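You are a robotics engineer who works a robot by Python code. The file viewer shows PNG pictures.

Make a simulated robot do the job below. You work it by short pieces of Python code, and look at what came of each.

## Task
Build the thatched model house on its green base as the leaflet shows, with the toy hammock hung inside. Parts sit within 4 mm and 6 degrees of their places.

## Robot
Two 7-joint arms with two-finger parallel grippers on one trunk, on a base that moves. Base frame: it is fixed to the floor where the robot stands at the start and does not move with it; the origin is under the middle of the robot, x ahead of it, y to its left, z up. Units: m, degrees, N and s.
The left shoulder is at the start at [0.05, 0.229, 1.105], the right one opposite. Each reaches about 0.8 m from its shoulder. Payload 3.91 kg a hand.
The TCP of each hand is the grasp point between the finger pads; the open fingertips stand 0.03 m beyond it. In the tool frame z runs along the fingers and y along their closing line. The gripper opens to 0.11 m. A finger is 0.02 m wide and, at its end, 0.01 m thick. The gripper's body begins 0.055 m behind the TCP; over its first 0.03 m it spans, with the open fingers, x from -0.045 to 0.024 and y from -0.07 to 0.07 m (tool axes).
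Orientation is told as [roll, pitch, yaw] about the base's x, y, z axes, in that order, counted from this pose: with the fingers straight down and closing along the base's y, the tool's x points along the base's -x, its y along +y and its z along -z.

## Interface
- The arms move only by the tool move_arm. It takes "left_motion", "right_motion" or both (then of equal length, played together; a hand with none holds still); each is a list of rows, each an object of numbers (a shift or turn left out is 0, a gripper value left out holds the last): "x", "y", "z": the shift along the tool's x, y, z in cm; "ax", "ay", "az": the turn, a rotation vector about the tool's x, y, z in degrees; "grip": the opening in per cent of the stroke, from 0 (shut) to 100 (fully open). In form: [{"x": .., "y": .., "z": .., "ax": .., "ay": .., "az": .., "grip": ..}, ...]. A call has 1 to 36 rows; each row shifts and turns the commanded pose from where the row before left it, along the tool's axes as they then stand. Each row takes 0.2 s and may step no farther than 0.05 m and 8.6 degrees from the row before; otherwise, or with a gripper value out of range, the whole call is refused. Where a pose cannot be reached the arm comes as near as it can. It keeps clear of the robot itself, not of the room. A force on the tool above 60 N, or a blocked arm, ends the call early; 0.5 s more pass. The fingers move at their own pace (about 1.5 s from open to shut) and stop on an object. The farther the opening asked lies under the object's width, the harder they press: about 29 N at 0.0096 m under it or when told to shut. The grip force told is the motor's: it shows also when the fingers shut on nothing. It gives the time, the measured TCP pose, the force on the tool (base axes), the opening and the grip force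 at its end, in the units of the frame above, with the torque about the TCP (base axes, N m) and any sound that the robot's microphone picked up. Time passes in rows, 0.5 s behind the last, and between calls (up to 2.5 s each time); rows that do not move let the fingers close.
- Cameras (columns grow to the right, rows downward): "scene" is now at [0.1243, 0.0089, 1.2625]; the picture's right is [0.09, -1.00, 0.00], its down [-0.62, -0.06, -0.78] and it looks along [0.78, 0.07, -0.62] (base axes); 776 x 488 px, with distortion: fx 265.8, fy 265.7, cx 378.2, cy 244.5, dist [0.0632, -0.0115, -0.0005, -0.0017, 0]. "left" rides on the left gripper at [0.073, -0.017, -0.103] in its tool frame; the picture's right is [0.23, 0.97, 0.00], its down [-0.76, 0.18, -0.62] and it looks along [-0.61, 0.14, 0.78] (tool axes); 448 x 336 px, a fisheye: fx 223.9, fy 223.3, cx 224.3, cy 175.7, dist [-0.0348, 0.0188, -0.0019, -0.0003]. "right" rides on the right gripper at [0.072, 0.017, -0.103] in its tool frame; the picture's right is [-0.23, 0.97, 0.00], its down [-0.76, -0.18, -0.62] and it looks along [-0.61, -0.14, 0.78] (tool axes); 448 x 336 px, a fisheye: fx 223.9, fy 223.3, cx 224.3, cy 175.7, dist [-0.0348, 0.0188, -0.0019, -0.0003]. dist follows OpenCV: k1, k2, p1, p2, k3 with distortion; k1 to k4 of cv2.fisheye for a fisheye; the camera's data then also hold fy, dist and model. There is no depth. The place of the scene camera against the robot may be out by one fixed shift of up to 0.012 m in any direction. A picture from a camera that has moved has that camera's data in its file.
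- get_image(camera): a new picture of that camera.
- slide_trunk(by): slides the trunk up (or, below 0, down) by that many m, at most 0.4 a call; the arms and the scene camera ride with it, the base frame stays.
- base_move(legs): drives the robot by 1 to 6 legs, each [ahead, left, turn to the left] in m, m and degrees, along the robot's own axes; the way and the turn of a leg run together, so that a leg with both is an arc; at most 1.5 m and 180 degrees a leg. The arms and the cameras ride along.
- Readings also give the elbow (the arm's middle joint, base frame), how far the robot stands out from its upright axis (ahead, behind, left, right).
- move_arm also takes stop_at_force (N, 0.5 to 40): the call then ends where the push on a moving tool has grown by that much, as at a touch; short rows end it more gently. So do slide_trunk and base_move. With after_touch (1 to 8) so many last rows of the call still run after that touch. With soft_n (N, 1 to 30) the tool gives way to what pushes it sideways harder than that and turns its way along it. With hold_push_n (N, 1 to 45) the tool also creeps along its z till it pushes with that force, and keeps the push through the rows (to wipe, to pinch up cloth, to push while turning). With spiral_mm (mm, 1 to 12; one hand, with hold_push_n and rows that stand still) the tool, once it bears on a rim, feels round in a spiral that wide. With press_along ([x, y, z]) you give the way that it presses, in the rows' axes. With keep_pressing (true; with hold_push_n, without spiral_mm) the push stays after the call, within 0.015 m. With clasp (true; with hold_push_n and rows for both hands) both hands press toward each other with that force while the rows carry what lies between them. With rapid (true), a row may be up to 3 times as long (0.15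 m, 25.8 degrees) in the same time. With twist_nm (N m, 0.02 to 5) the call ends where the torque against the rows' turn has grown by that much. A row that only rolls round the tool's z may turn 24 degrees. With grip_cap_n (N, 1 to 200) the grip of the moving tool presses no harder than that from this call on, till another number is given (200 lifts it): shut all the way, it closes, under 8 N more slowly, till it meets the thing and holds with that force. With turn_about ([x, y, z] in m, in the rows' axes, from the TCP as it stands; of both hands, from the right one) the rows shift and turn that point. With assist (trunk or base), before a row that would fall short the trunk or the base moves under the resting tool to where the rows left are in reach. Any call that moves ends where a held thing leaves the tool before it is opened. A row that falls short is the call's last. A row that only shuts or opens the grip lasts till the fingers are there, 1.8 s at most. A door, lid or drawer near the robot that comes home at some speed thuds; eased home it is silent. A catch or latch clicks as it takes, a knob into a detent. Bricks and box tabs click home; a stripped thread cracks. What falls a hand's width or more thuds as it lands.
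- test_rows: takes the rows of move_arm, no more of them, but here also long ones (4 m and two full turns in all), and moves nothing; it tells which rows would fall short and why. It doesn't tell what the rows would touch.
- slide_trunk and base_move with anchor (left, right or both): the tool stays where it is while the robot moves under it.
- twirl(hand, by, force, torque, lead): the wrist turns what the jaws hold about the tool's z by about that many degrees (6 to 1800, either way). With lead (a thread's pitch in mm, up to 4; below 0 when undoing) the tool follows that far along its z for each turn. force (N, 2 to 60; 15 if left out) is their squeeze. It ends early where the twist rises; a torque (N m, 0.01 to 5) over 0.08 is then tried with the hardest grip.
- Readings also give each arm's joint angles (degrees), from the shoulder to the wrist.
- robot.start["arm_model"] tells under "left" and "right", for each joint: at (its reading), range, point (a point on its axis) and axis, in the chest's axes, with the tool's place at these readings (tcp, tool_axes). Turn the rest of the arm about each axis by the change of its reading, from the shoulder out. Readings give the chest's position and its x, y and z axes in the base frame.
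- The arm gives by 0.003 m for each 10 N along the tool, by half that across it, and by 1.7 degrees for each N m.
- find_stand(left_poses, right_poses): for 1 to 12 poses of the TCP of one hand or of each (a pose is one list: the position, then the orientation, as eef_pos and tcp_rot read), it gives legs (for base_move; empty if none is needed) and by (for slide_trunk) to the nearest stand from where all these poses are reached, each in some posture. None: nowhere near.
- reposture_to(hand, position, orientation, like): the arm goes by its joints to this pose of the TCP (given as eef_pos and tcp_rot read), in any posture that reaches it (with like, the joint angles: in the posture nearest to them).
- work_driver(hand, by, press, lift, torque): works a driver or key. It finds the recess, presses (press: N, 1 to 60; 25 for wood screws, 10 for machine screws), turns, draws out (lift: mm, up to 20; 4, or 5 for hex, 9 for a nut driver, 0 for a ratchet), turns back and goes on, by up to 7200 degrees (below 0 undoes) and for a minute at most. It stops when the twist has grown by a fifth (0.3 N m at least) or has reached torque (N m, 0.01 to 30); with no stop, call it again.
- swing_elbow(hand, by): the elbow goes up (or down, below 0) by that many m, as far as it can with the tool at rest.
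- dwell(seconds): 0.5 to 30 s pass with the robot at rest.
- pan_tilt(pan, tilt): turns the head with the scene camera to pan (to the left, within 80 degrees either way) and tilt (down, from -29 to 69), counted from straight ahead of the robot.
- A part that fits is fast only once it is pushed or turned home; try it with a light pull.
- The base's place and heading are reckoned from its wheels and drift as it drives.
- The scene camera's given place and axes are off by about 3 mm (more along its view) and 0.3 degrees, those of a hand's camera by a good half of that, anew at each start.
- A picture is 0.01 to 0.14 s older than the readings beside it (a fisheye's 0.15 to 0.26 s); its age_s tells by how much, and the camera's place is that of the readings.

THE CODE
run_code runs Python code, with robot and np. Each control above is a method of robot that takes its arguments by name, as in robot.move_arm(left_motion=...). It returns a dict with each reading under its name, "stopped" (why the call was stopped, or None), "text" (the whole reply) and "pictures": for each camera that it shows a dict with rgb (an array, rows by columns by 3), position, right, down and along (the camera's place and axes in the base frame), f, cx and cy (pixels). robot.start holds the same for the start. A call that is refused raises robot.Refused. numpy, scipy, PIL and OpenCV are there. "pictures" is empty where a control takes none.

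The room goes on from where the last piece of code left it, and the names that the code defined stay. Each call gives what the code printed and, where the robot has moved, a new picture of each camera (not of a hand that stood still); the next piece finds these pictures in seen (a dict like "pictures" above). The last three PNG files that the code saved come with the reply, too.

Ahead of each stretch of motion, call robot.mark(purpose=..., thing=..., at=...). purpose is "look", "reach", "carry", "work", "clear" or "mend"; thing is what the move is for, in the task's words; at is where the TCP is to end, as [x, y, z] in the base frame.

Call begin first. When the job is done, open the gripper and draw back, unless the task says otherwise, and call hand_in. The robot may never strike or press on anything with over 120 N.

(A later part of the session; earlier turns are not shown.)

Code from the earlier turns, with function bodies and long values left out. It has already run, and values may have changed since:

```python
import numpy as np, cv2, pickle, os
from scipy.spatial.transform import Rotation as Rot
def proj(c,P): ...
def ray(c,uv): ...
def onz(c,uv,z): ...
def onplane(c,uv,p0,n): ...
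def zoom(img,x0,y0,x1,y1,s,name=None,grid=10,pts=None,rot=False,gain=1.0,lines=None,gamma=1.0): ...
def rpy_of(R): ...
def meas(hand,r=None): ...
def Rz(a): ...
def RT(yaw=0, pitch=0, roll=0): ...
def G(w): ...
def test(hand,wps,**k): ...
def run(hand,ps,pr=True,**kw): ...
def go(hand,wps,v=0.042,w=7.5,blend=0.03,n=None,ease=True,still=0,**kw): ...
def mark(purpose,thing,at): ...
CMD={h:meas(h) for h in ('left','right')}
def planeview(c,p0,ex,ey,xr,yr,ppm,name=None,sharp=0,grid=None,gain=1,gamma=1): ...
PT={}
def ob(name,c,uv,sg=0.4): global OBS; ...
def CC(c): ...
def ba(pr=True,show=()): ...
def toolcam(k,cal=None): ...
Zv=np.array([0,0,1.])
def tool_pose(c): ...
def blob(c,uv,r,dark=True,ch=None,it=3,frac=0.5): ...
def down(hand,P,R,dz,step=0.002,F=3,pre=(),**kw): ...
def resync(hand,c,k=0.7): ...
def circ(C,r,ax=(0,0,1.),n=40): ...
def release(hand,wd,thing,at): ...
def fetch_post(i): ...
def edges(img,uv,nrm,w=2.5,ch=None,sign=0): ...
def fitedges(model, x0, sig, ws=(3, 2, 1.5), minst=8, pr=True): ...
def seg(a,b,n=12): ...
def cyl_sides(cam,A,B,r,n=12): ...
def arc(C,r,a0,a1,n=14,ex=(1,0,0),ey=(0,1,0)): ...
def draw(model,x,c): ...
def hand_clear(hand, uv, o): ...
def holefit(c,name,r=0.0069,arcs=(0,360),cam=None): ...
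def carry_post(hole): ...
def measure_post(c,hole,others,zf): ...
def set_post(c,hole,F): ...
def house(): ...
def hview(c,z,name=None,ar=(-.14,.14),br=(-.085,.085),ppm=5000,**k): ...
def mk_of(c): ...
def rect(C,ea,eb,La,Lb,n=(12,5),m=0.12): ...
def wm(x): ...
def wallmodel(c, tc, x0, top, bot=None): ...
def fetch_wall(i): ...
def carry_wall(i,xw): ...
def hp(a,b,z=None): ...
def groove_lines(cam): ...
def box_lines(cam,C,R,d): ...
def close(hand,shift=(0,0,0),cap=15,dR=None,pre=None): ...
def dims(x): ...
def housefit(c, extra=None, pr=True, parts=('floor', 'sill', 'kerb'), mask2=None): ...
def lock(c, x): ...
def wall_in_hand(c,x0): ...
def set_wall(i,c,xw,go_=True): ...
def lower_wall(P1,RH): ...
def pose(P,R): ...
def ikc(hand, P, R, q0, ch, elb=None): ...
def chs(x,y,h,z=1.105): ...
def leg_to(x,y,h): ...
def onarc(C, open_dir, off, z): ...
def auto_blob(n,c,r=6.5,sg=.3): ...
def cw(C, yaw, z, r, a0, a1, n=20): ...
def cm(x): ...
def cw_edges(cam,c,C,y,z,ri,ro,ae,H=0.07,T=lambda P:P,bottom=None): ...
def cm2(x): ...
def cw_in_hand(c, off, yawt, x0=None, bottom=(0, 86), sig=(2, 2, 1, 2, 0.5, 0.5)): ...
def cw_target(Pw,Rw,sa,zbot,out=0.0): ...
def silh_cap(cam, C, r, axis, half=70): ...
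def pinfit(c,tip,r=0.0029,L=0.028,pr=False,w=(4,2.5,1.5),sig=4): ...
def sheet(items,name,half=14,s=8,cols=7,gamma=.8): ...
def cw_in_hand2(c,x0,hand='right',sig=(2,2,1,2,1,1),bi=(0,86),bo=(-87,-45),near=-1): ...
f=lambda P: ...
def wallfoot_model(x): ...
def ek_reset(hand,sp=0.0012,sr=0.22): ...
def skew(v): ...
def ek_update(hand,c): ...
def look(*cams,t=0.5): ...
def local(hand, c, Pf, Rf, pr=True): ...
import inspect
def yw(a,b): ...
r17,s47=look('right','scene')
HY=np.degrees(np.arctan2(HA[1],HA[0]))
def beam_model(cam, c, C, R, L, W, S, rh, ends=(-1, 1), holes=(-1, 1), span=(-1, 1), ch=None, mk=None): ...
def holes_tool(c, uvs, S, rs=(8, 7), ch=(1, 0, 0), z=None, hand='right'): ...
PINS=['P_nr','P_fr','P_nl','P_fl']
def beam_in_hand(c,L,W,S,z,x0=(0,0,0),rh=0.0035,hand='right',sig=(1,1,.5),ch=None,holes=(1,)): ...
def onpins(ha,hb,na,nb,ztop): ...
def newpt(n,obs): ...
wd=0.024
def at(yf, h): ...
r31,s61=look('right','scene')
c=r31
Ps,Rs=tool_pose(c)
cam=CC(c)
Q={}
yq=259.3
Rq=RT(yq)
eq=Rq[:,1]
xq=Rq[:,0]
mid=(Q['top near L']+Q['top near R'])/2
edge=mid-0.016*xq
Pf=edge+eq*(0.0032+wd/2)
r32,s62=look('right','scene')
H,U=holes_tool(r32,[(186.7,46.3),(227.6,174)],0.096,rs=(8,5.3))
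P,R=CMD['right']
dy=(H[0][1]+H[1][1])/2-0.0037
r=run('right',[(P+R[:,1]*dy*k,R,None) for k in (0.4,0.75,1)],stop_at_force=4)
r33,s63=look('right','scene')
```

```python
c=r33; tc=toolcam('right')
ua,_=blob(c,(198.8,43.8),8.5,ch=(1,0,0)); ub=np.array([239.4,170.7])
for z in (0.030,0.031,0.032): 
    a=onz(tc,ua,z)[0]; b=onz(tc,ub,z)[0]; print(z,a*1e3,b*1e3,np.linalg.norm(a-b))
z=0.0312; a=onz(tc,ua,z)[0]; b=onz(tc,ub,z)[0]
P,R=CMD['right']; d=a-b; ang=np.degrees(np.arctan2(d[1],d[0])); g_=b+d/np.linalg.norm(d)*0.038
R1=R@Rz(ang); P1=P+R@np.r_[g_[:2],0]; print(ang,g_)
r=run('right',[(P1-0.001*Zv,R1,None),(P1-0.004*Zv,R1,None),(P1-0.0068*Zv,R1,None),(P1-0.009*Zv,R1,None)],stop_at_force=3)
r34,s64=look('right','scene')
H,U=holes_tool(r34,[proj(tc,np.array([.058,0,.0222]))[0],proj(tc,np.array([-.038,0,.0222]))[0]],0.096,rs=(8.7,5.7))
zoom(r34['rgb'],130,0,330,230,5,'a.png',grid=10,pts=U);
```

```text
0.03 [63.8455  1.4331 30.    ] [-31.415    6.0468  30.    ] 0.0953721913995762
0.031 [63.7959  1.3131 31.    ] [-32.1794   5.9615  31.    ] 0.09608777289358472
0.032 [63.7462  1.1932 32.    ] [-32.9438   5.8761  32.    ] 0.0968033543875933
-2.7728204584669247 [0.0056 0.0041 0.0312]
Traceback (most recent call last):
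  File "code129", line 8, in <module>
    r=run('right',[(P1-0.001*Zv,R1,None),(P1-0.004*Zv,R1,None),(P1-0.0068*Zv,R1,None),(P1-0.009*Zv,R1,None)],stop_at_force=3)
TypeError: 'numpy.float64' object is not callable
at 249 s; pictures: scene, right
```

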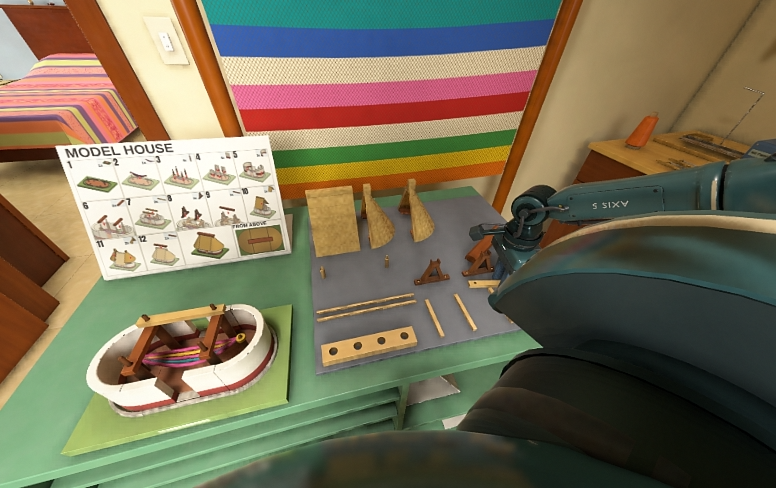

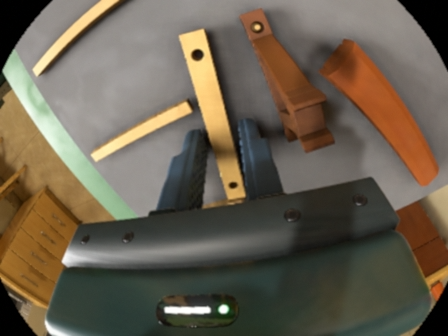

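```python
import dis, types
def gnames(f):
    out=set()
    def rec(co):
        for i in dis.get_instructions(co):
            if i.opname=='LOAD_GLOBAL': out.add(i.argval)
        for k in co.co_consts:
            if isinstance(k,types.CodeType): rec(k)
    rec(f.__code__); return out
G_=globals(); used={}
for n,f in list(G_.items()):
    if isinstance(f,types.FunctionType) and f.__globals__ is G_ and f.__name__!='<lambda>':
        for q in gnames(f): used.setdefault(q,[]).append(n)
import builtins
print('ang used by',used.get('ang'))
print(sorted(q for q in used if not hasattr(builtins,q) and not isinstance(G_.get(q),types.FunctionType)))
print(sorted(n for n,f in G_.items() if isinstance(f,types.FunctionType)))
for fn in used.get('ang'):
    ins=list(dis.get_instructions(G_[fn]))
    for i,I in enumerate(ins):
        if I.argval=='ang': print(fn,[ (j.opname[:9],j.argval) for j in ins[i:i+12]])
```

```text
ang used by ['path', 'note', 'f']
['AE', 'AM', 'CAL', 'CAMOFF', 'CAMOFF2', 'CAMR', 'CMD', 'CUR', 'DIST', 'EK', 'EXTRA', 'FG', 'FING', 'FIXZ', 'HA', 'HB', 'HC', 'HY', 'Image', 'OBS', 'P0', 'PCAL', 'PICS', 'POSTS', 'PSIG', 'PT', 'R0', 'R90', 'RI', 'RO', 'RW', 'Rot', 'S0', 'SAMEZ', 'SCAL', 'SLOT', 'ST', 'Slerp', 'WA', 'WALLS', 'WH', 'WT', 'WW', 'ZG', 'ZW', 'Zv', 'ang', 'c2', 'cams', 'cr', 'cs', 'cv2', 'dis', 'ey', 'l10', 'l15', 'l21', 'l9', 'np', 'r3', 'r5', 'r9', 'robot', 's2', 's35', 'tc', 'tr', 'types', 'use', 'wd']
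['CC', 'G', 'K_of', 'RT', 'R_of', 'Rc', 'Rx', 'Ry', 'Rz', 'T', 'addpic', 'arc', 'at', 'auto_blob', 'avgpic', 'ba', 'base', 'base_con', 'beam_in_hand', 'beam_model', 'blob', 'box_lines', 'carry_post', 'carry_wall', 'chest', 'chs', 'circ', 'close', 'cm', 'cm2', 'correct', 'corrected', 'crop', 'cw', 'cw_edges', 'cw_in_hand', 'cw_in_hand2', 'cw_target', 'cyl_sides', 'dims', 'down', 'draw', 'edges', 'ek_reset', 'ek_update', 'fetch_post', 'fetch_wall', 'fingers', 'fitedges', 'fk', 'frame_x', 'fres', 'gnames', 'go', 'grip', 'groove_lines', 'hand_clear', 'holefit', 'holes_tool', 'house', 'housefit', 'hp', 'hview', 'ik', 'ikc', 'least_squares', 'leg_to', 'local', 'lock', 'look', 'lower_wall', 'm', 'm14', 'm8', 'm9', 'ma', 'mark', 'mb', 'meas', 'measure_post', 'mk_of', 'ms', 'newpt', 'nominal', 'note', 'ob', 'onarc', 'onpins', 'onplane', 'onz', 'ortho', 'path', 'pic', 'pinfit', 'place2', 'plan', 'planeview', 'pose', 'proj', 'proj_cam', 'ray', 'rect', 'release', 'resync', 'rows_of', 'rpy_of', 'run', 'sample', 'save', 'seg', 'set_post', 'set_wall', 'sheet', 'silh_cap', 'skew', 'strands', 'test', 'tool_pose', 'toolcam', 'tri', 'trunk', 'vcam', 'wall_in_hand', 'wallfoot_model', 'wallmodel', 'wm', 'yw', 'zoom']
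path [('LOAD_GLOB', 'ang'), ('LOAD_FAST', ('Rs', 'i')), ('BINARY_SU', None), ('LOAD_FAST', ('Rs', 'i')), ('LOAD_CONS', 1), ('BINARY_OP', 0), ('BINARY_SU', None), ('CALL', 2), ('LOAD_FAST', 'w'), ('BINARY_OP', 11), ('LOAD_CONS', 0.001), ('CALL', 3)]
note [('LOAD_GLOB', 'ang'), ('LOAD_FAST', 'R'), ('LOAD_GLOB', 'CMD'), ('LOAD_FAST', 'h'), ('BINARY_SU', None), ('LOAD_CONS', 1), ('BINARY_SU', None), ('CALL', 2), ('BINARY_OP', 6), ('LOAD_CONS', 'F'), ('LOAD_FAST', ('r', 'h')), ('LOAD_CONS', '_force')]
Traceback (most recent call last):
  File "code130", line 19, in <module>
    ins=list(dis.get_instructions(G_[fn]))
             ~~~~~~~~~~~~~~~~~~~~^^^^^^^^
TypeError: don't know how to disassemble dict objects
at 249 s; pictures: none, as the robot has not moved
```

```python
def ang(Ra,Rb): return float(np.degrees(np.linalg.norm(Rot.from_matrix(Ra.T@Rb).as_rotvec())))
print(used['tr'],used['cr'],used['cs'],used['ey'],used['wd'],used['tc'],used['P0'],used['R0'])
print(CMD['right'][0],P1-0.009*Zv)
r34,s64=look('right','scene')
H,U=holes_tool(r34,[(197.3,54.7),(233,185.3)],0.096,rs=(8.7,5.7))
zoom(r34['rgb'],130,0,330,230,5,'a.png',grid=10,pts=U);
```

```text
['cw_in_hand'] ['cm', 'cm2'] ['cm'] ['at'] ['at'] ['strands'] ['at'] ['R_of', 'rpy_of', 'RT']
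[ 0.6312 -0.2472  0.8401] [ 0.6312 -0.2472  0.8401]
t=249.4 right pos [ 0.6326 -0.2474  0.8406] rot [-0.2, 0.0, -97.7] d(mm) [ 1.4 -0.2  0.5] da 0.2 F [-0.3, -0.6, -0.3] T [0.01, 0.01, -0.03] open 0.0239 gf 0.0 q [60.8, 105.4, -91.8, 108.2, -92.0, 59.4, -51.1] pic 131
  | stops so far: 1
uv [[197.0, 54.5], [232.8, 185.4]] z by spacing 21.7 holes [[58.45, -0.1, 21.72], [-37.55, -0.58, 21.72]]
at 249 s; pictures: scene, a.png
```

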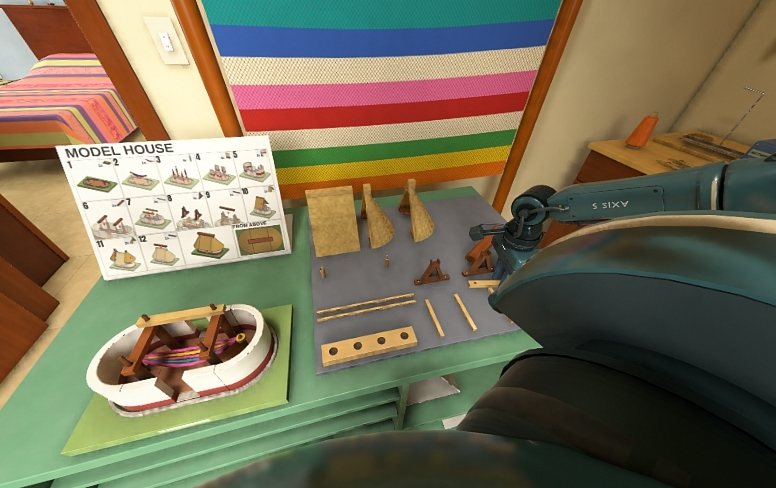

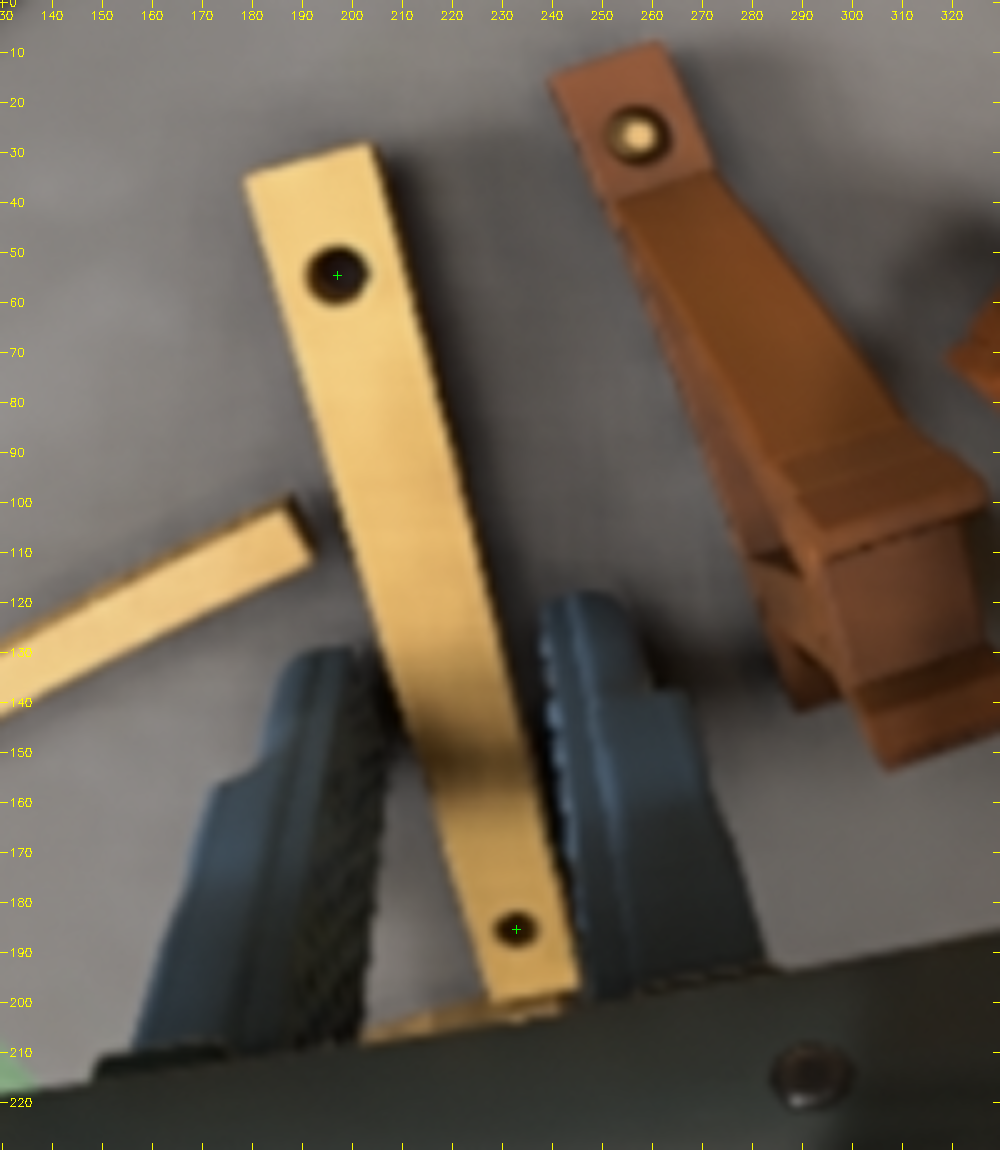

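```python
r=close('right',cap=20)
P,R=CMD['right']
Rt=RT(HY+180); Ph=hp(-0.0104,-0.034+0.0135,0.9304+0.009+0.010+0.022)
wps=[(P+[-0.003,0,0.095],R,None),(np.array([0.615,-0.08,0.975]),RT(265),None),(np.array([0.57,0.15,0.995]),Rt,None),(hp(-0.05,-0.0205,0.989),Rt,None),(Ph,Rt,None)]
print(test('right',wps)['text'])
mark('carry','wall plate',hp(-0.0104,-0.034,0.942))
r=go('right',wps)
r35,s65=look('right','scene')
c=r35; pp=[proj(CC(c),PT[k])[0] for k in PINS+['pegR','pegL']]
zoom(c['rgb'],130,10,350,230,5,'a.png',grid=10,pts=pp)
zoom(c['rgb'],165,25,215,75,18,'b.png',grid=5,pts=pp,gamma=0.6)
zoom(c['rgb'],205,145,305,205,12,'c.png',grid=5,pts=pp,gamma=0.65); print(np.round(pp,1))
```

```text
t=250.2 right pos [ 0.6326 -0.2474  0.8407] rot [-0.2, 0.0, -97.7] d(mm) [ 1.2 -0.4  0.7] da 0.2 F [-0.2, -0.1, 0.5] T [0.02, 0.0, 0.01] open 0.0132 gf 18.6 q [60.8, 105.4, -91.8, 108.2, -92.0, 59.4, -51.1] pic 133
  | right joints allow a turn about the tool's z of: [220.0, -120.0] | stops so far: 1
19 rows: every row is in reach
every row is in reach
t=254.4 right pos [0.5305 0.3689 0.9709] rot [0.1, -0.1, -88.2] d(mm) [-2.   0.6 -0.5] da 0.1 F [-0.8, -1.0, -0.3] T [0.01, 0.0, 0.02] open 0.0132 gf 18.7 q [85.3, 4.3, -83.0, 80.9, -95.8, 95.9, 12.3] pic 133
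  | right joints allow a turn about the tool's z of: [160.0, -180.0] | stops so far: 1
t=254.9 right pos [0.5308 0.3684 0.9709] rot [0.1, 0.0, -88.2] d(mm) [-1.7  0.1 -0.5] da 0.1 F [-0.2, 1.1, -0.3] T [-0.02, -0.01, 0.01] open 0.0132 gf 18.7 q [85.3, 4.4, -82.9, 81.1, -95.8, 95.9, 12.3] pic 133
  | stops so far: 1
[[218.3 172.7]
 [299.9 157.7]
 [181.9  56.4]
 [288.8  35.7]
 [257.  159.1]
 [223.5   4.1]]
at 255 s; pictures: scene, right, a.png, b.png, c.png
```

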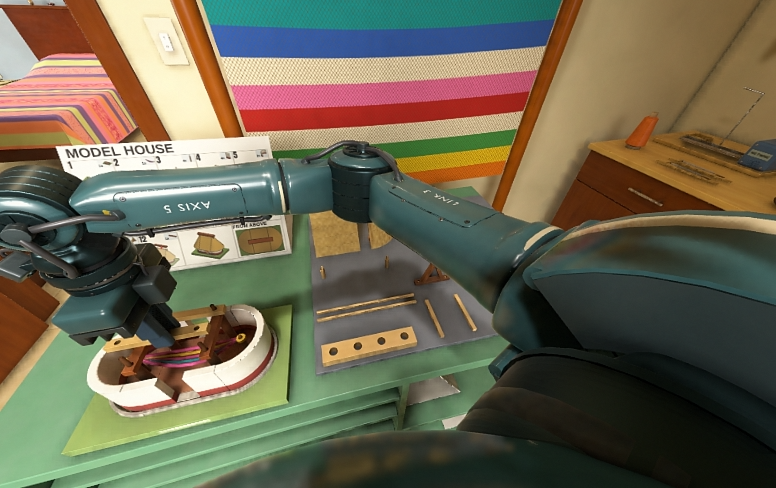

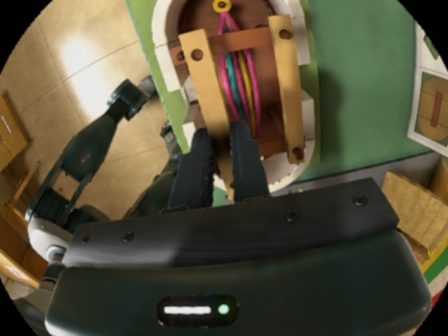

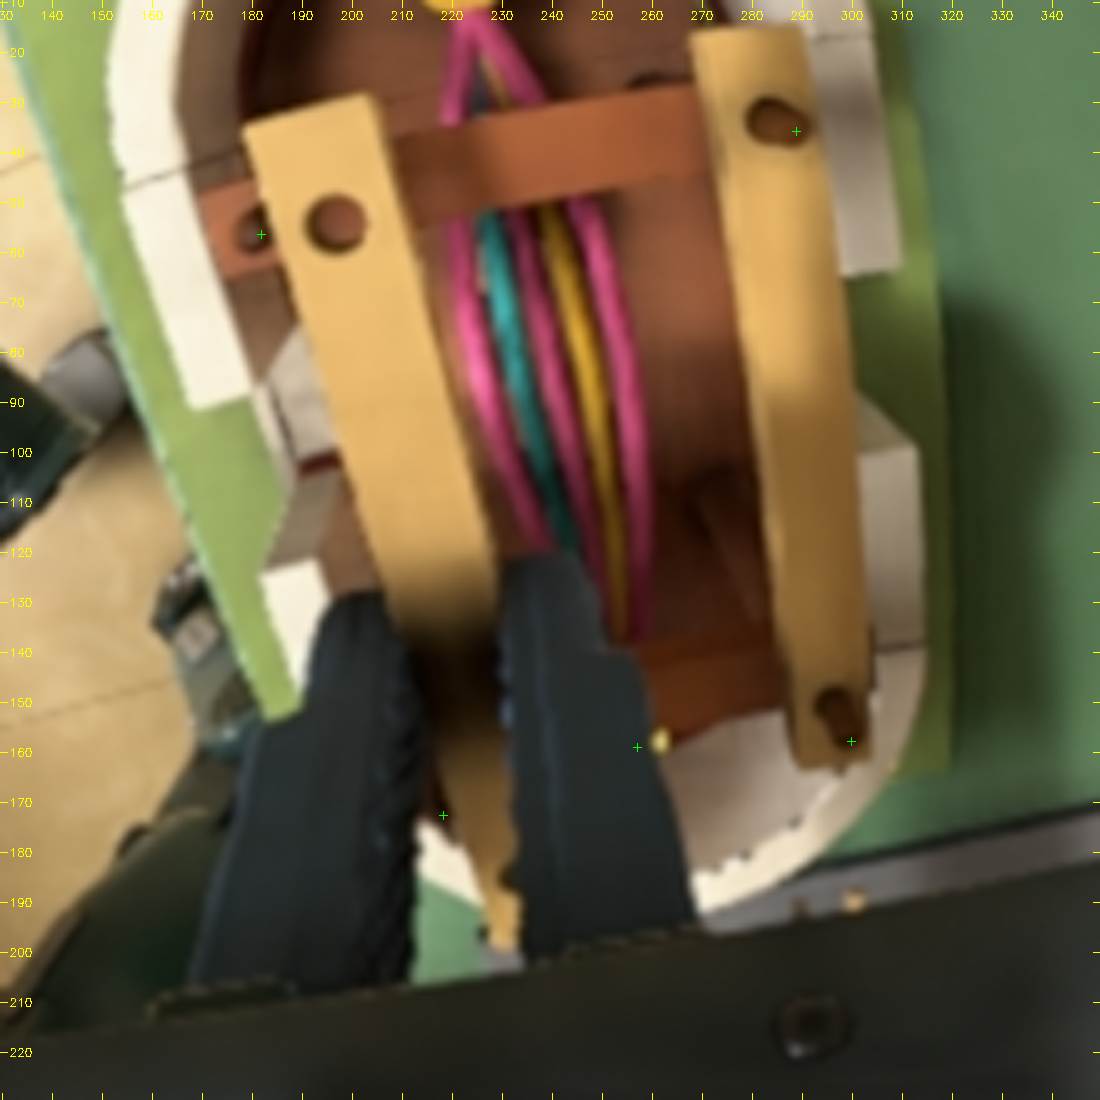

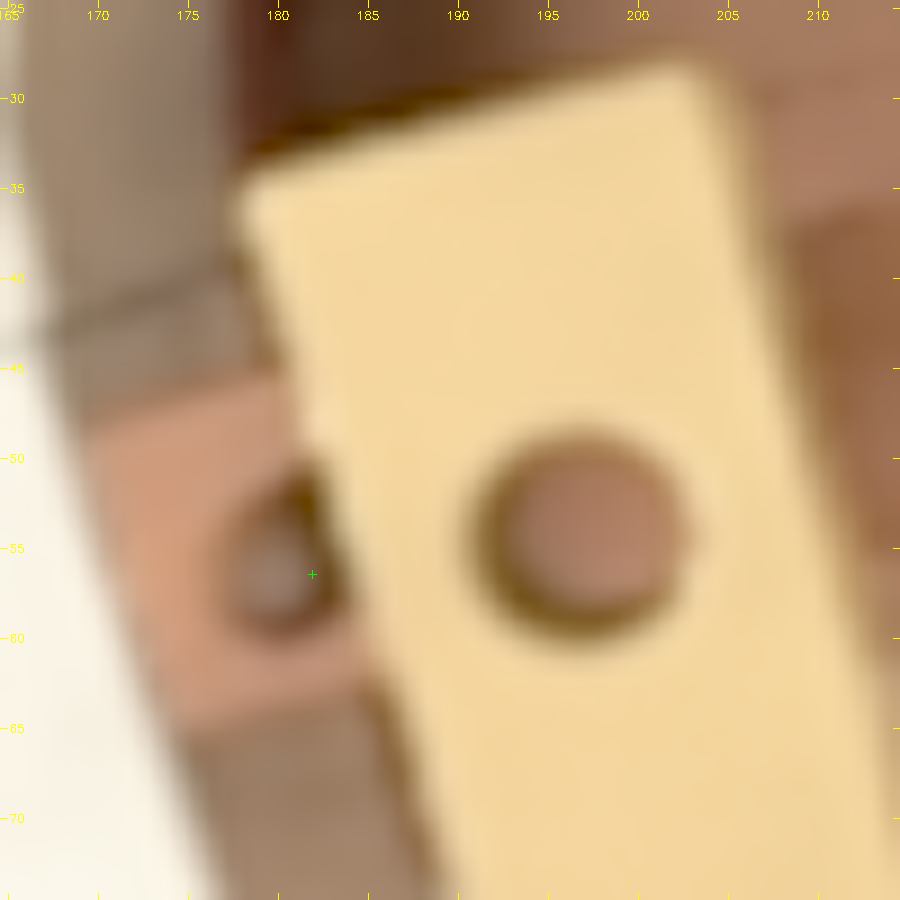

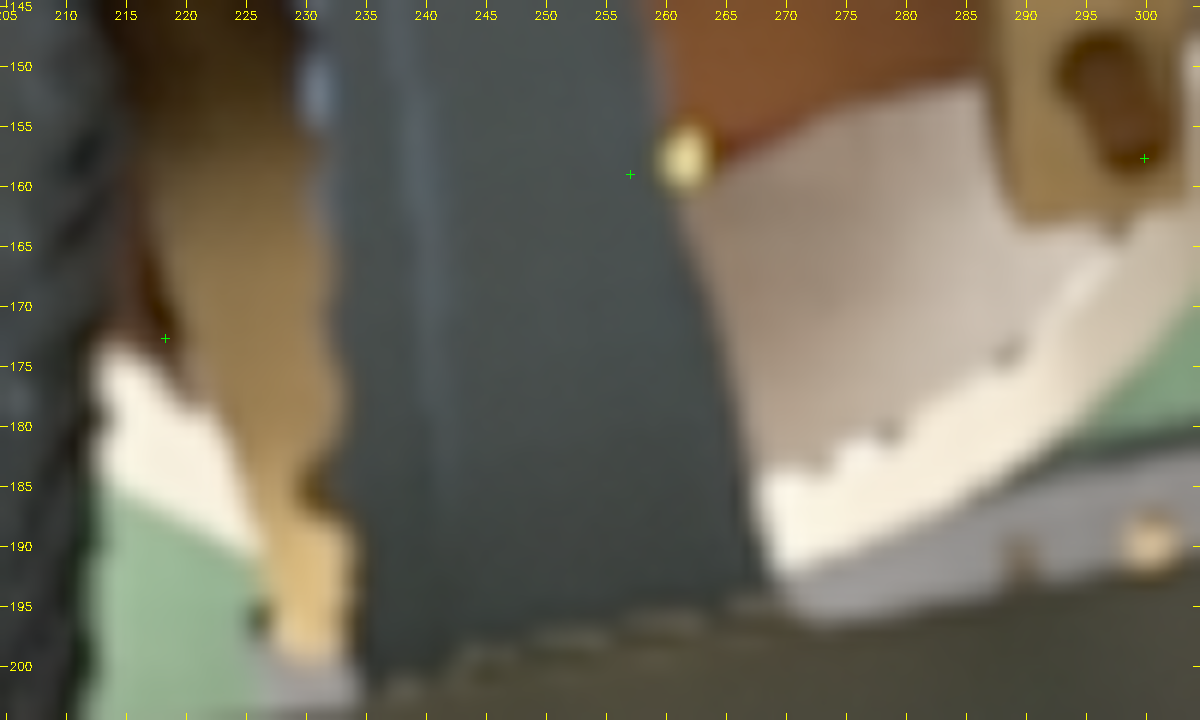

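```python
ob('P_nl',c,(180.3,56.3),.4); ob('P_fr',c,(299.3,156.8),.5); ob('P_fl',c,(287.4,35.0),.7); ob('P_nr',c,(217.4,171.8),1.0)
ba(pr=False)
tc=toolcam('right'); zt=0.0217
a=onz(tc,(196.8,54.5),zt)[0]; print(a*1e3, [onz(tc,u,zt)[0]*1e3 for u in [(183.7,55),(224.2,185),(226.8,196)]])
Ps,Rs=tool_pose(c); print([ (Rs.T@(PT[k]-Ps)*1e3).round(1) for k in ('P_nl','P_nr')])
ha=np.array([a[0],a[1],zt]); hb=np.array([a[0]-0.096,0.0,zt])
Pf,Rf=onpins(ha,hb,'P_nl','P_nr',0.9303+0.010+0.005)
print(Pf,rpy_of(Rf),Ps)
P,R=local('right',c,Pf,Rf)
P0=CMD['right'][0]
r=down('right',P,R,0.033,step=0.003,F=3,pre=[((P+P0)/2+0.001*Zv,R,None),(P,R,None)])
r36,s66=look('right','scene')
zoom(r36['rgb'],130,0,370,230,5,'a.png',grid=10,pts=[proj(CC(r36),PT[k])[0] for k in PINS])
zoom(s66['rgb'],70,260,290,410,6,'b.png',grid=10,pts=[proj(CC(s66),PT[k])[0] for k in PINS]);
```

```text
[58.4488 -0.1684 21.7   ] [array([60.2079, -7.1718, 21.7   ]), array([-35.6661,  -6.6337,  21.7   ]), array([-47.1527,  -7.2199,  21.7   ])]
[array([ 58.5, -13. ,  40.4]), array([-37.1, -12.6,  40.8])]
[0.5181 0.3676 0.967 ] [  0.      0.    -88.137] [0.5308 0.3679 0.9709]
move by [-12.7  -0.3  -3.9] turn [0.23 0.02 0.13]
t=258.1 right pos [0.5189 0.3675 0.9414] rot [0.1, 0.0, -88.2] d(mm) [0. 0. 0.] da 0.0 F [0.9, 0.3, 1.1] T [-0.02, 0.02, 0.0] open 0.0132 gf 19.0 q [82.6, 4.0, -85.2, 82.5, -98.0, 93.3, 14.2] pic 135
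STOPPED stopped in row 13 (right hand): the force on the tool changed by as much as was asked; the commanded pose now lies on the row's line, as far along as the tool got
  | right joints allow a turn about the tool's z of: [160.0, -180.0] | stops so far: 1 | stopped in row 13 (right hand): the force on the tool changed by as much as was asked; the commanded pose now lies on the row's line, as far along as the tool got
t=258.6 right pos [0.519  0.3675 0.9414] rot [0.1, 0.0, -88.2] d(mm) [ 0.1 -0.5  0. ] da 0.3 F [0.4, 0.0, 1.8] T [-0.02, -0.01, 0.03] open 0.0132 gf 18.7 q [82.6, 4.0, -85.2, 82.5, -98.0, 93.3, 14.2] pic 135
  | stops so far: 1
at 259 s; pictures: scene, right, a.png, b.png
```

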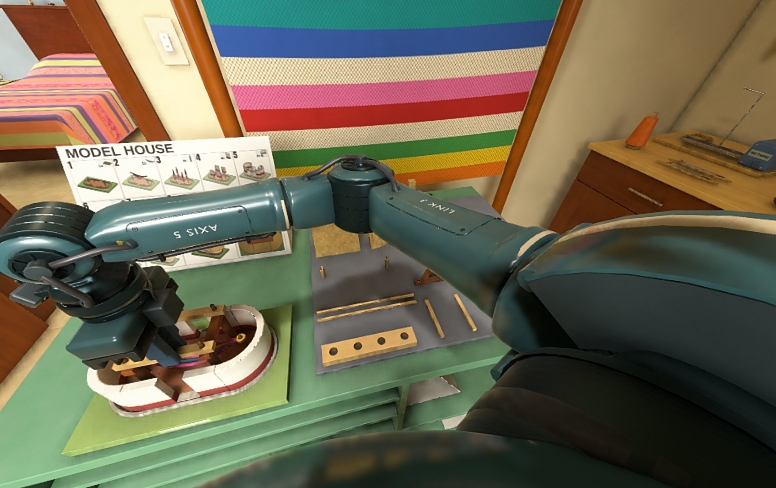

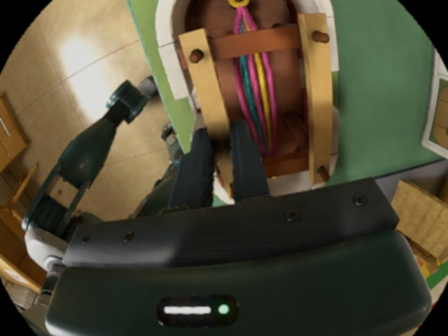

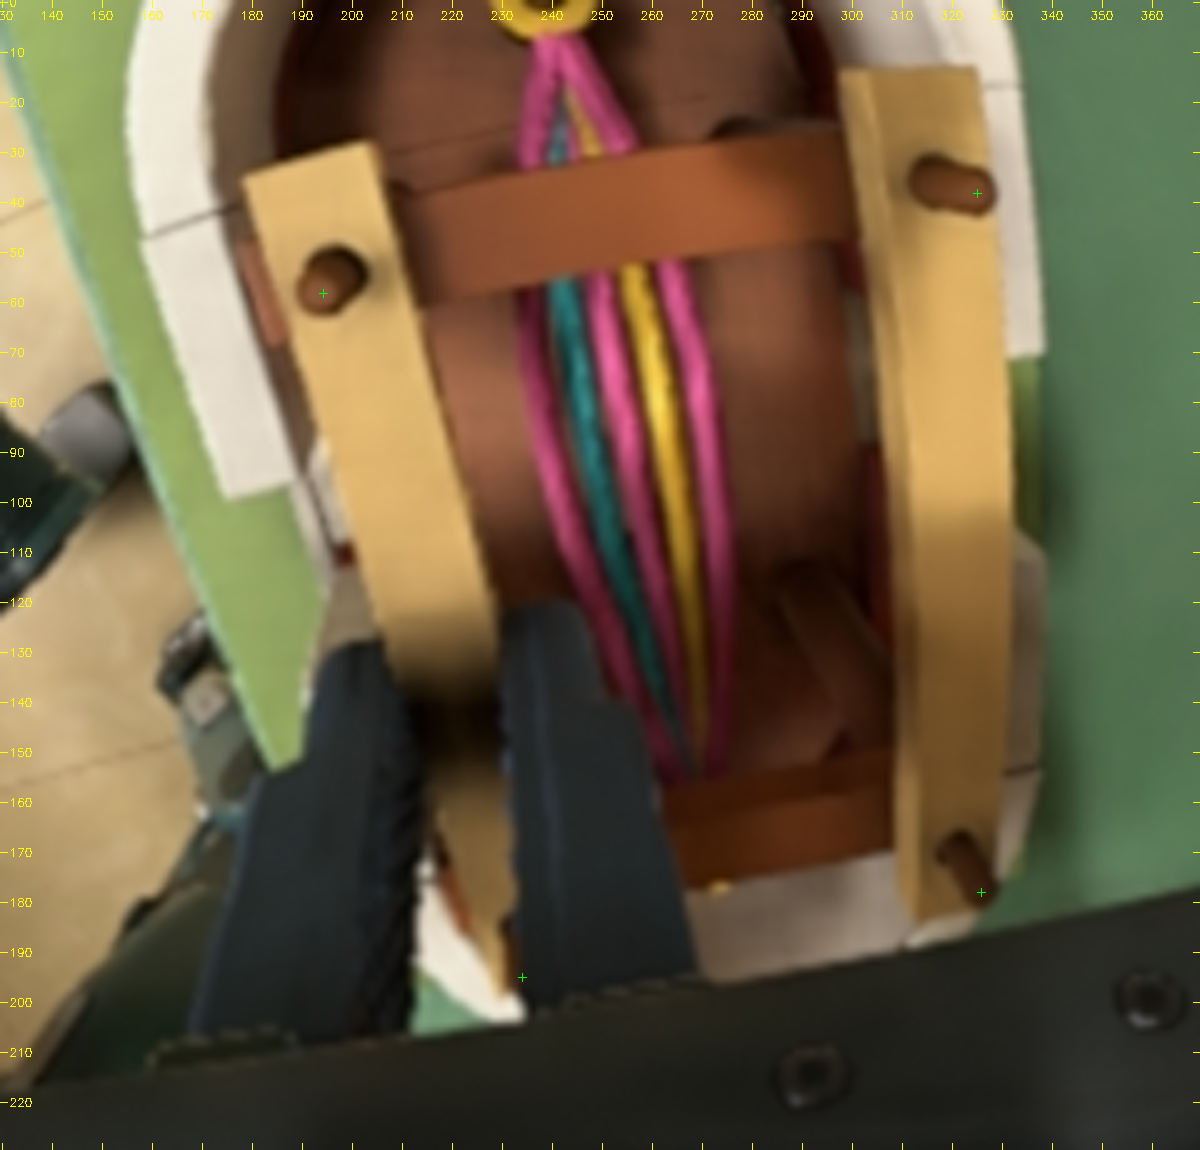

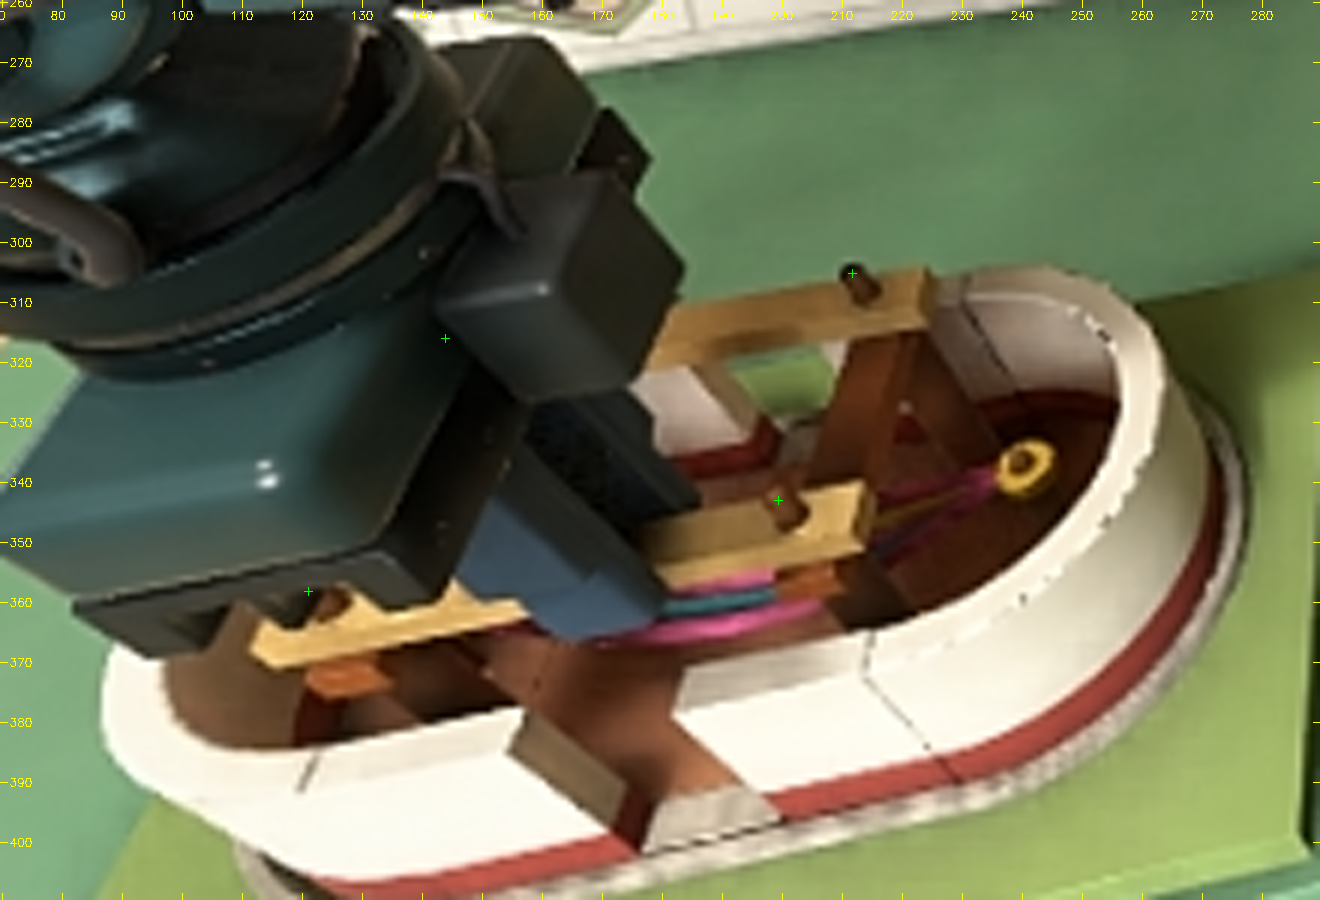

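```python
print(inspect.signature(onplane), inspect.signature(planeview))
T1=(PT['tr1a']+PT['tr1b'])/2; yT1=yw(PT['tr1b'],PT['tr1a'])%360; RT1=RT(yT1); ex1,ey1=RT1[:,0],RT1[:,1]; print(T1,yT1)
cam=CC(r17)
def hit(cam,u,p0,n):
    d=np.array(ray(cam,u)).reshape(-1)[:3]; return cam['position']+d*((p0-cam['position'])@n)/(d@n)
for n,u in [('seat R',(390.6,58.3)),('seat L',(390,80)),('prong R top',(398.3,55.5)),('prong R top in',(398.5,59.5)),('prong L top',(396,89.4)),('prong L top in',(396,86.6)),('apex hole',(383.3,66.3)),('head bot L',(382,80.8)),('head bot R',(383.5,50.5)),('strut foot L',(346,85)),('strut foot R',(343.8,18)),('foot end',(345.3,102.8)),('foot bot',(342.3,100))]:
    X=hit(cam,u,T1+ey1*0.007,ey1); print(n,round((X-T1)@ex1*1e3,1),round(X[2],4))
```

```text
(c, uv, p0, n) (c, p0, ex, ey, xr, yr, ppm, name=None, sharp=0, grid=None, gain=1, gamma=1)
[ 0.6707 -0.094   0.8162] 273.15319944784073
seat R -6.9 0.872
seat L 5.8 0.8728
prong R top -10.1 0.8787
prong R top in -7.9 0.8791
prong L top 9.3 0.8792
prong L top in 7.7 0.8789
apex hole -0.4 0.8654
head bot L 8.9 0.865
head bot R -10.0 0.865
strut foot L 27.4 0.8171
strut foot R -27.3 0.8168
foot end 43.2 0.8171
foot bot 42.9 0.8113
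at 259 s; pictures: none, as the robot has not moved
```

```python
P,R=CMD['right']
g=G(0.036)
Pg=np.r_[T1[:2],0.866]
wps=[(P+0.05*Zv,R,G(0.028)),(np.array([0.585,0.15,0.99]),RT(272.5),g),(np.r_[T1[:2]+[-0.004,0.03],0.945],RT1,g),(np.r_[T1[:2],0.91],RT1,g),(Pg,RT1,g)]
print(test('right',wps)['text'])
release('right',0.028,'wall plate',P+0.05*Zv)
mark('reach','truss',Pg)
r=go('right',wps)
r37,s67=look('right','scene')
c=r37
zoom(c['rgb'],130,20,330,230,5,'a.png',grid=10,pts=[proj(CC(c),PT[k])[0] for k in ['tr1a','tr1b']],gamma=.7)
zoom(s67['rgb'],75,285,295,435,6,'b.png',grid=10,pts=[proj(CC(s67),PT[k])[0] for k in PINS]);
```

```text
16 rows: every row is in reach
every row is in reach
t=263.0 right pos [ 0.6721 -0.0928  0.8653] rot [0.1, -0.1, -87.1] d(mm) [ 1.4  1.2 -0.7] da 0.3 F [0.5, -0.3, -0.3] T [-0.02, -0.03, 0.01] open 0.0361 gf 0.0 q [64.1, 85.1, -81.7, 111.3, -98.7, 74.4, -37.6] pic 137
  | right joints allow a turn about the tool's z of: [210.0, -130.0] | stops so far: 1
t=263.5 right pos [ 0.6721 -0.0925  0.8658] rot [0.2, -0.1, -87.1] d(mm) [ 1.4  1.5 -0.2] da 0.3 F [-0.2, 0.0, 0.7] T [-0.02, 0.0, 0.0] open 0.0361 gf 0.0 q [64.1, 85.1, -81.7, 111.3, -98.7, 74.5, -37.6] pic 137
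  | stops so far: 1
at 263 s; pictures: scene, right, a.png, b.png
```

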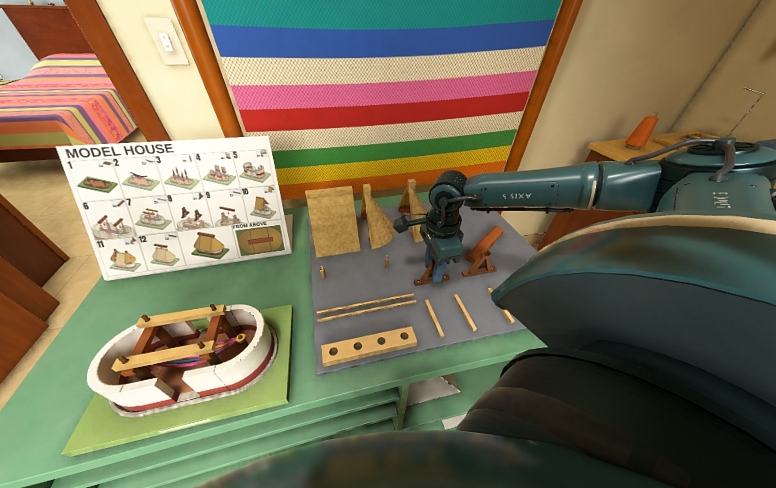

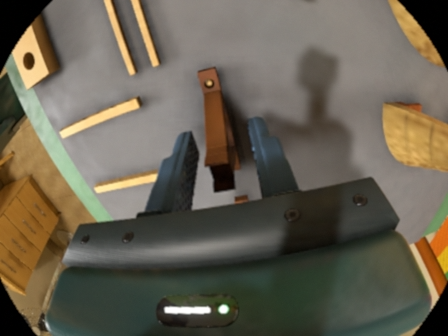

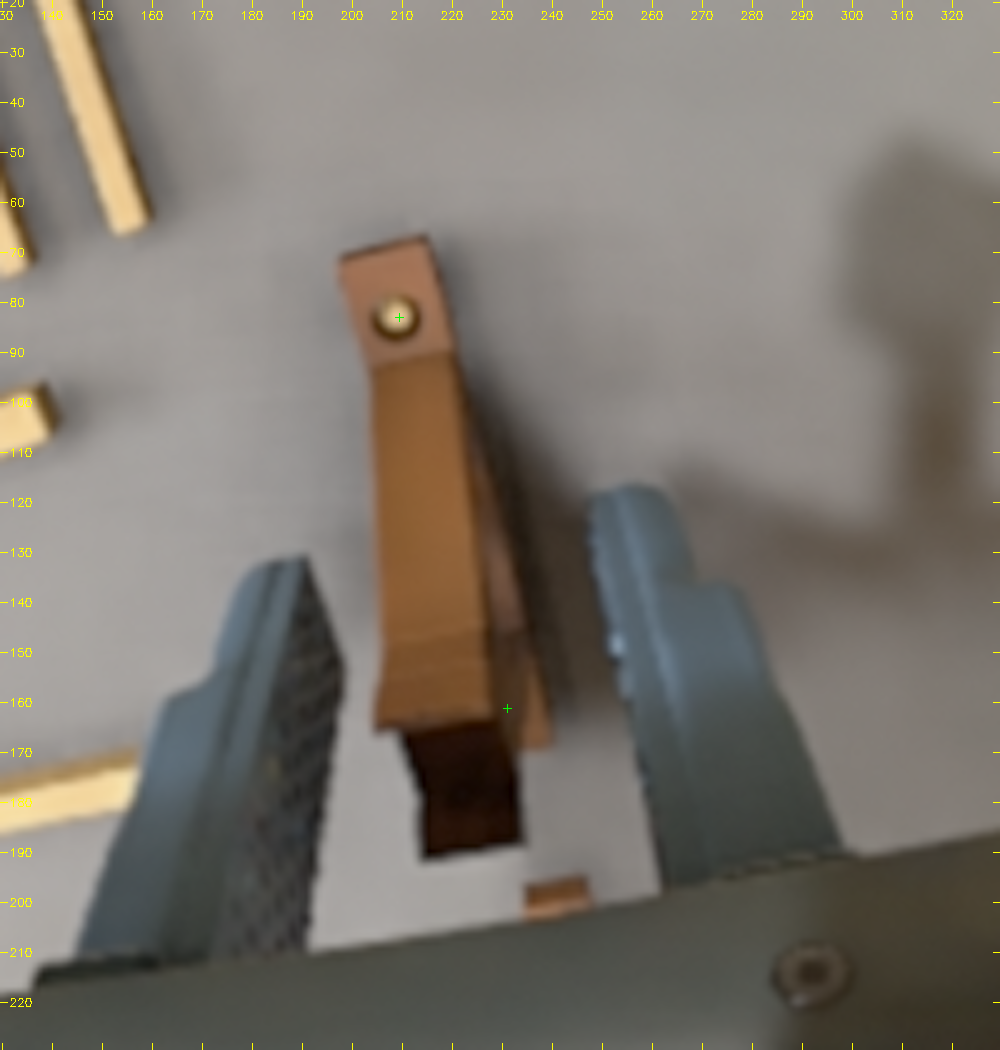

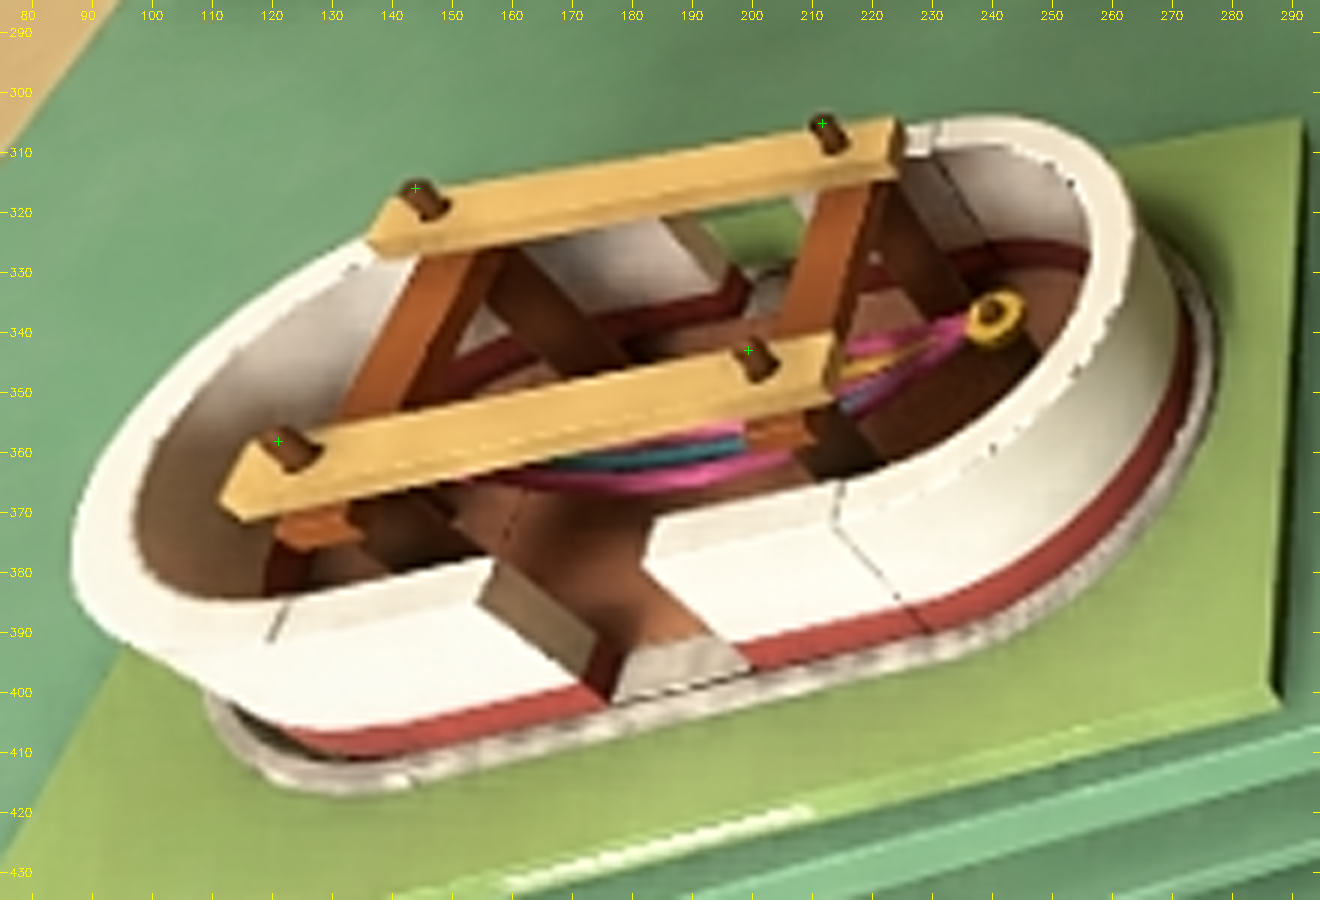

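```python
tc=toolcam('right'); Ps,Rs=tool_pose(c); zt=Ps[2]-0.8162; print(Ps,zt)
a=onz(tc,(208.8,83.0),zt)[0]; print('hole',a*1e3,'foot corners',[onz(tc,u,zt)[0]*1e3 for u in [(197,71),(215.3,66.6),(239.6,168.8)]])
zp=Ps[2]-0.879; print('prong',[onz(tc,u,zp)[0]*1e3 for u in [(204.6,166),(228,163),(213.8,191.5),(234,188.6)]])
```

```text
[ 0.6713 -0.0936  0.8648] 0.04860629000340677
hole [33.8651 -1.36   48.6063] foot corners [array([44.4175, -6.9095, 48.6063]), array([44.3737,  5.8032, 48.6063]), array([-43.6845,   5.0203,  48.6063])]
prong [array([  9.1248,  -6.3399, -14.1937]), array([  8.2668,   5.2933, -14.1937]), array([ -8.4821,  -6.2469, -14.1937]), array([ -8.8873,   4.8168, -14.1937])]
at 263 s; pictures: none, as the robot has not moved
```

```python
r=close('right',shift=(0,-0.0007,0),cap=20)
P,R=CMD['right']
Rt=RT(HY-90); Ph=hp(0.048-0.0135,0,0.9304+0.009+0.0568)
wps=[(P+[0,0,0.06],R,None),(np.array([0.645,0.02,0.99]),RT(295),None),(np.array([0.59,0.22,1.022]),RT(338),None),(hp(0.0,0,1.018),Rt,None),(Ph,Rt,None)]
print(test('right',wps)['text'])
mark('carry','truss',hp(0.048,0,0.9765))
r=go('right',wps)
r38,s68=look('right','scene')
c=r38; pp=[proj(CC(c),PT[k])[0] for k in PINS]
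zoom(c['rgb'],90,20,330,230,5,'a.png',grid=10,pts=pp,gamma=.8)
zoom(s68['rgb'],50,250,270,410,6,'b.png',grid=10,pts=[proj(CC(s68),PT[k])[0] for k in PINS]); print(np.round(pp,1))
```

```text
t=264.9 right pos [ 0.6718 -0.0938  0.8654] rot [0.2, -0.1, -87.1] d(mm) [ 1.7  0.1 -0.1] da 0.3 F [0.1, 0.4, 0.4] T [0.02, 0.0, -0.02] open 0.0119 gf 18.2 q [64.0, 85.2, -81.6, 111.6, -98.8, 74.4, -37.4] pic 139
  | right joints allow a turn about the tool's z of: [210.0, -130.0] | stops so far: 1
17 rows: every row is in reach
every row is in reach
t=268.9 right pos [0.5516 0.4148 0.9973] rot [0.1, -0.2, 1.7] d(mm) [0.  1.  1.1] da 0.2 F [0.1, 0.0, -0.7] T [-0.01, 0.01, -0.01] open 0.0119 gf 17.7 q [89.5, -4.6, -82.0, 63.2, -94.4, 96.9, -86.2] pic 139
  | right joints allow a turn about the tool's z of: [260.0, -80.0] | stops so far: 1
t=269.4 right pos [0.5517 0.4148 0.9973] rot [0.1, -0.2, 1.7] d(mm) [0.1 1.  1.1] da 0.2 F [-0.1, 0.3, -0.8] T [0.01, 0.03, -0.01] open 0.0119 gf 18.2 q [89.5, -4.6, -82.0, 63.2, -94.4, 96.9, -86.2] pic 139
  | stops so far: 1
[[118.  104. ]
 [147.5 165.1]
 [227.3  70.7]
 [244.6 144.9]]
at 269 s; pictures: scene, right, a.png, b.png
```

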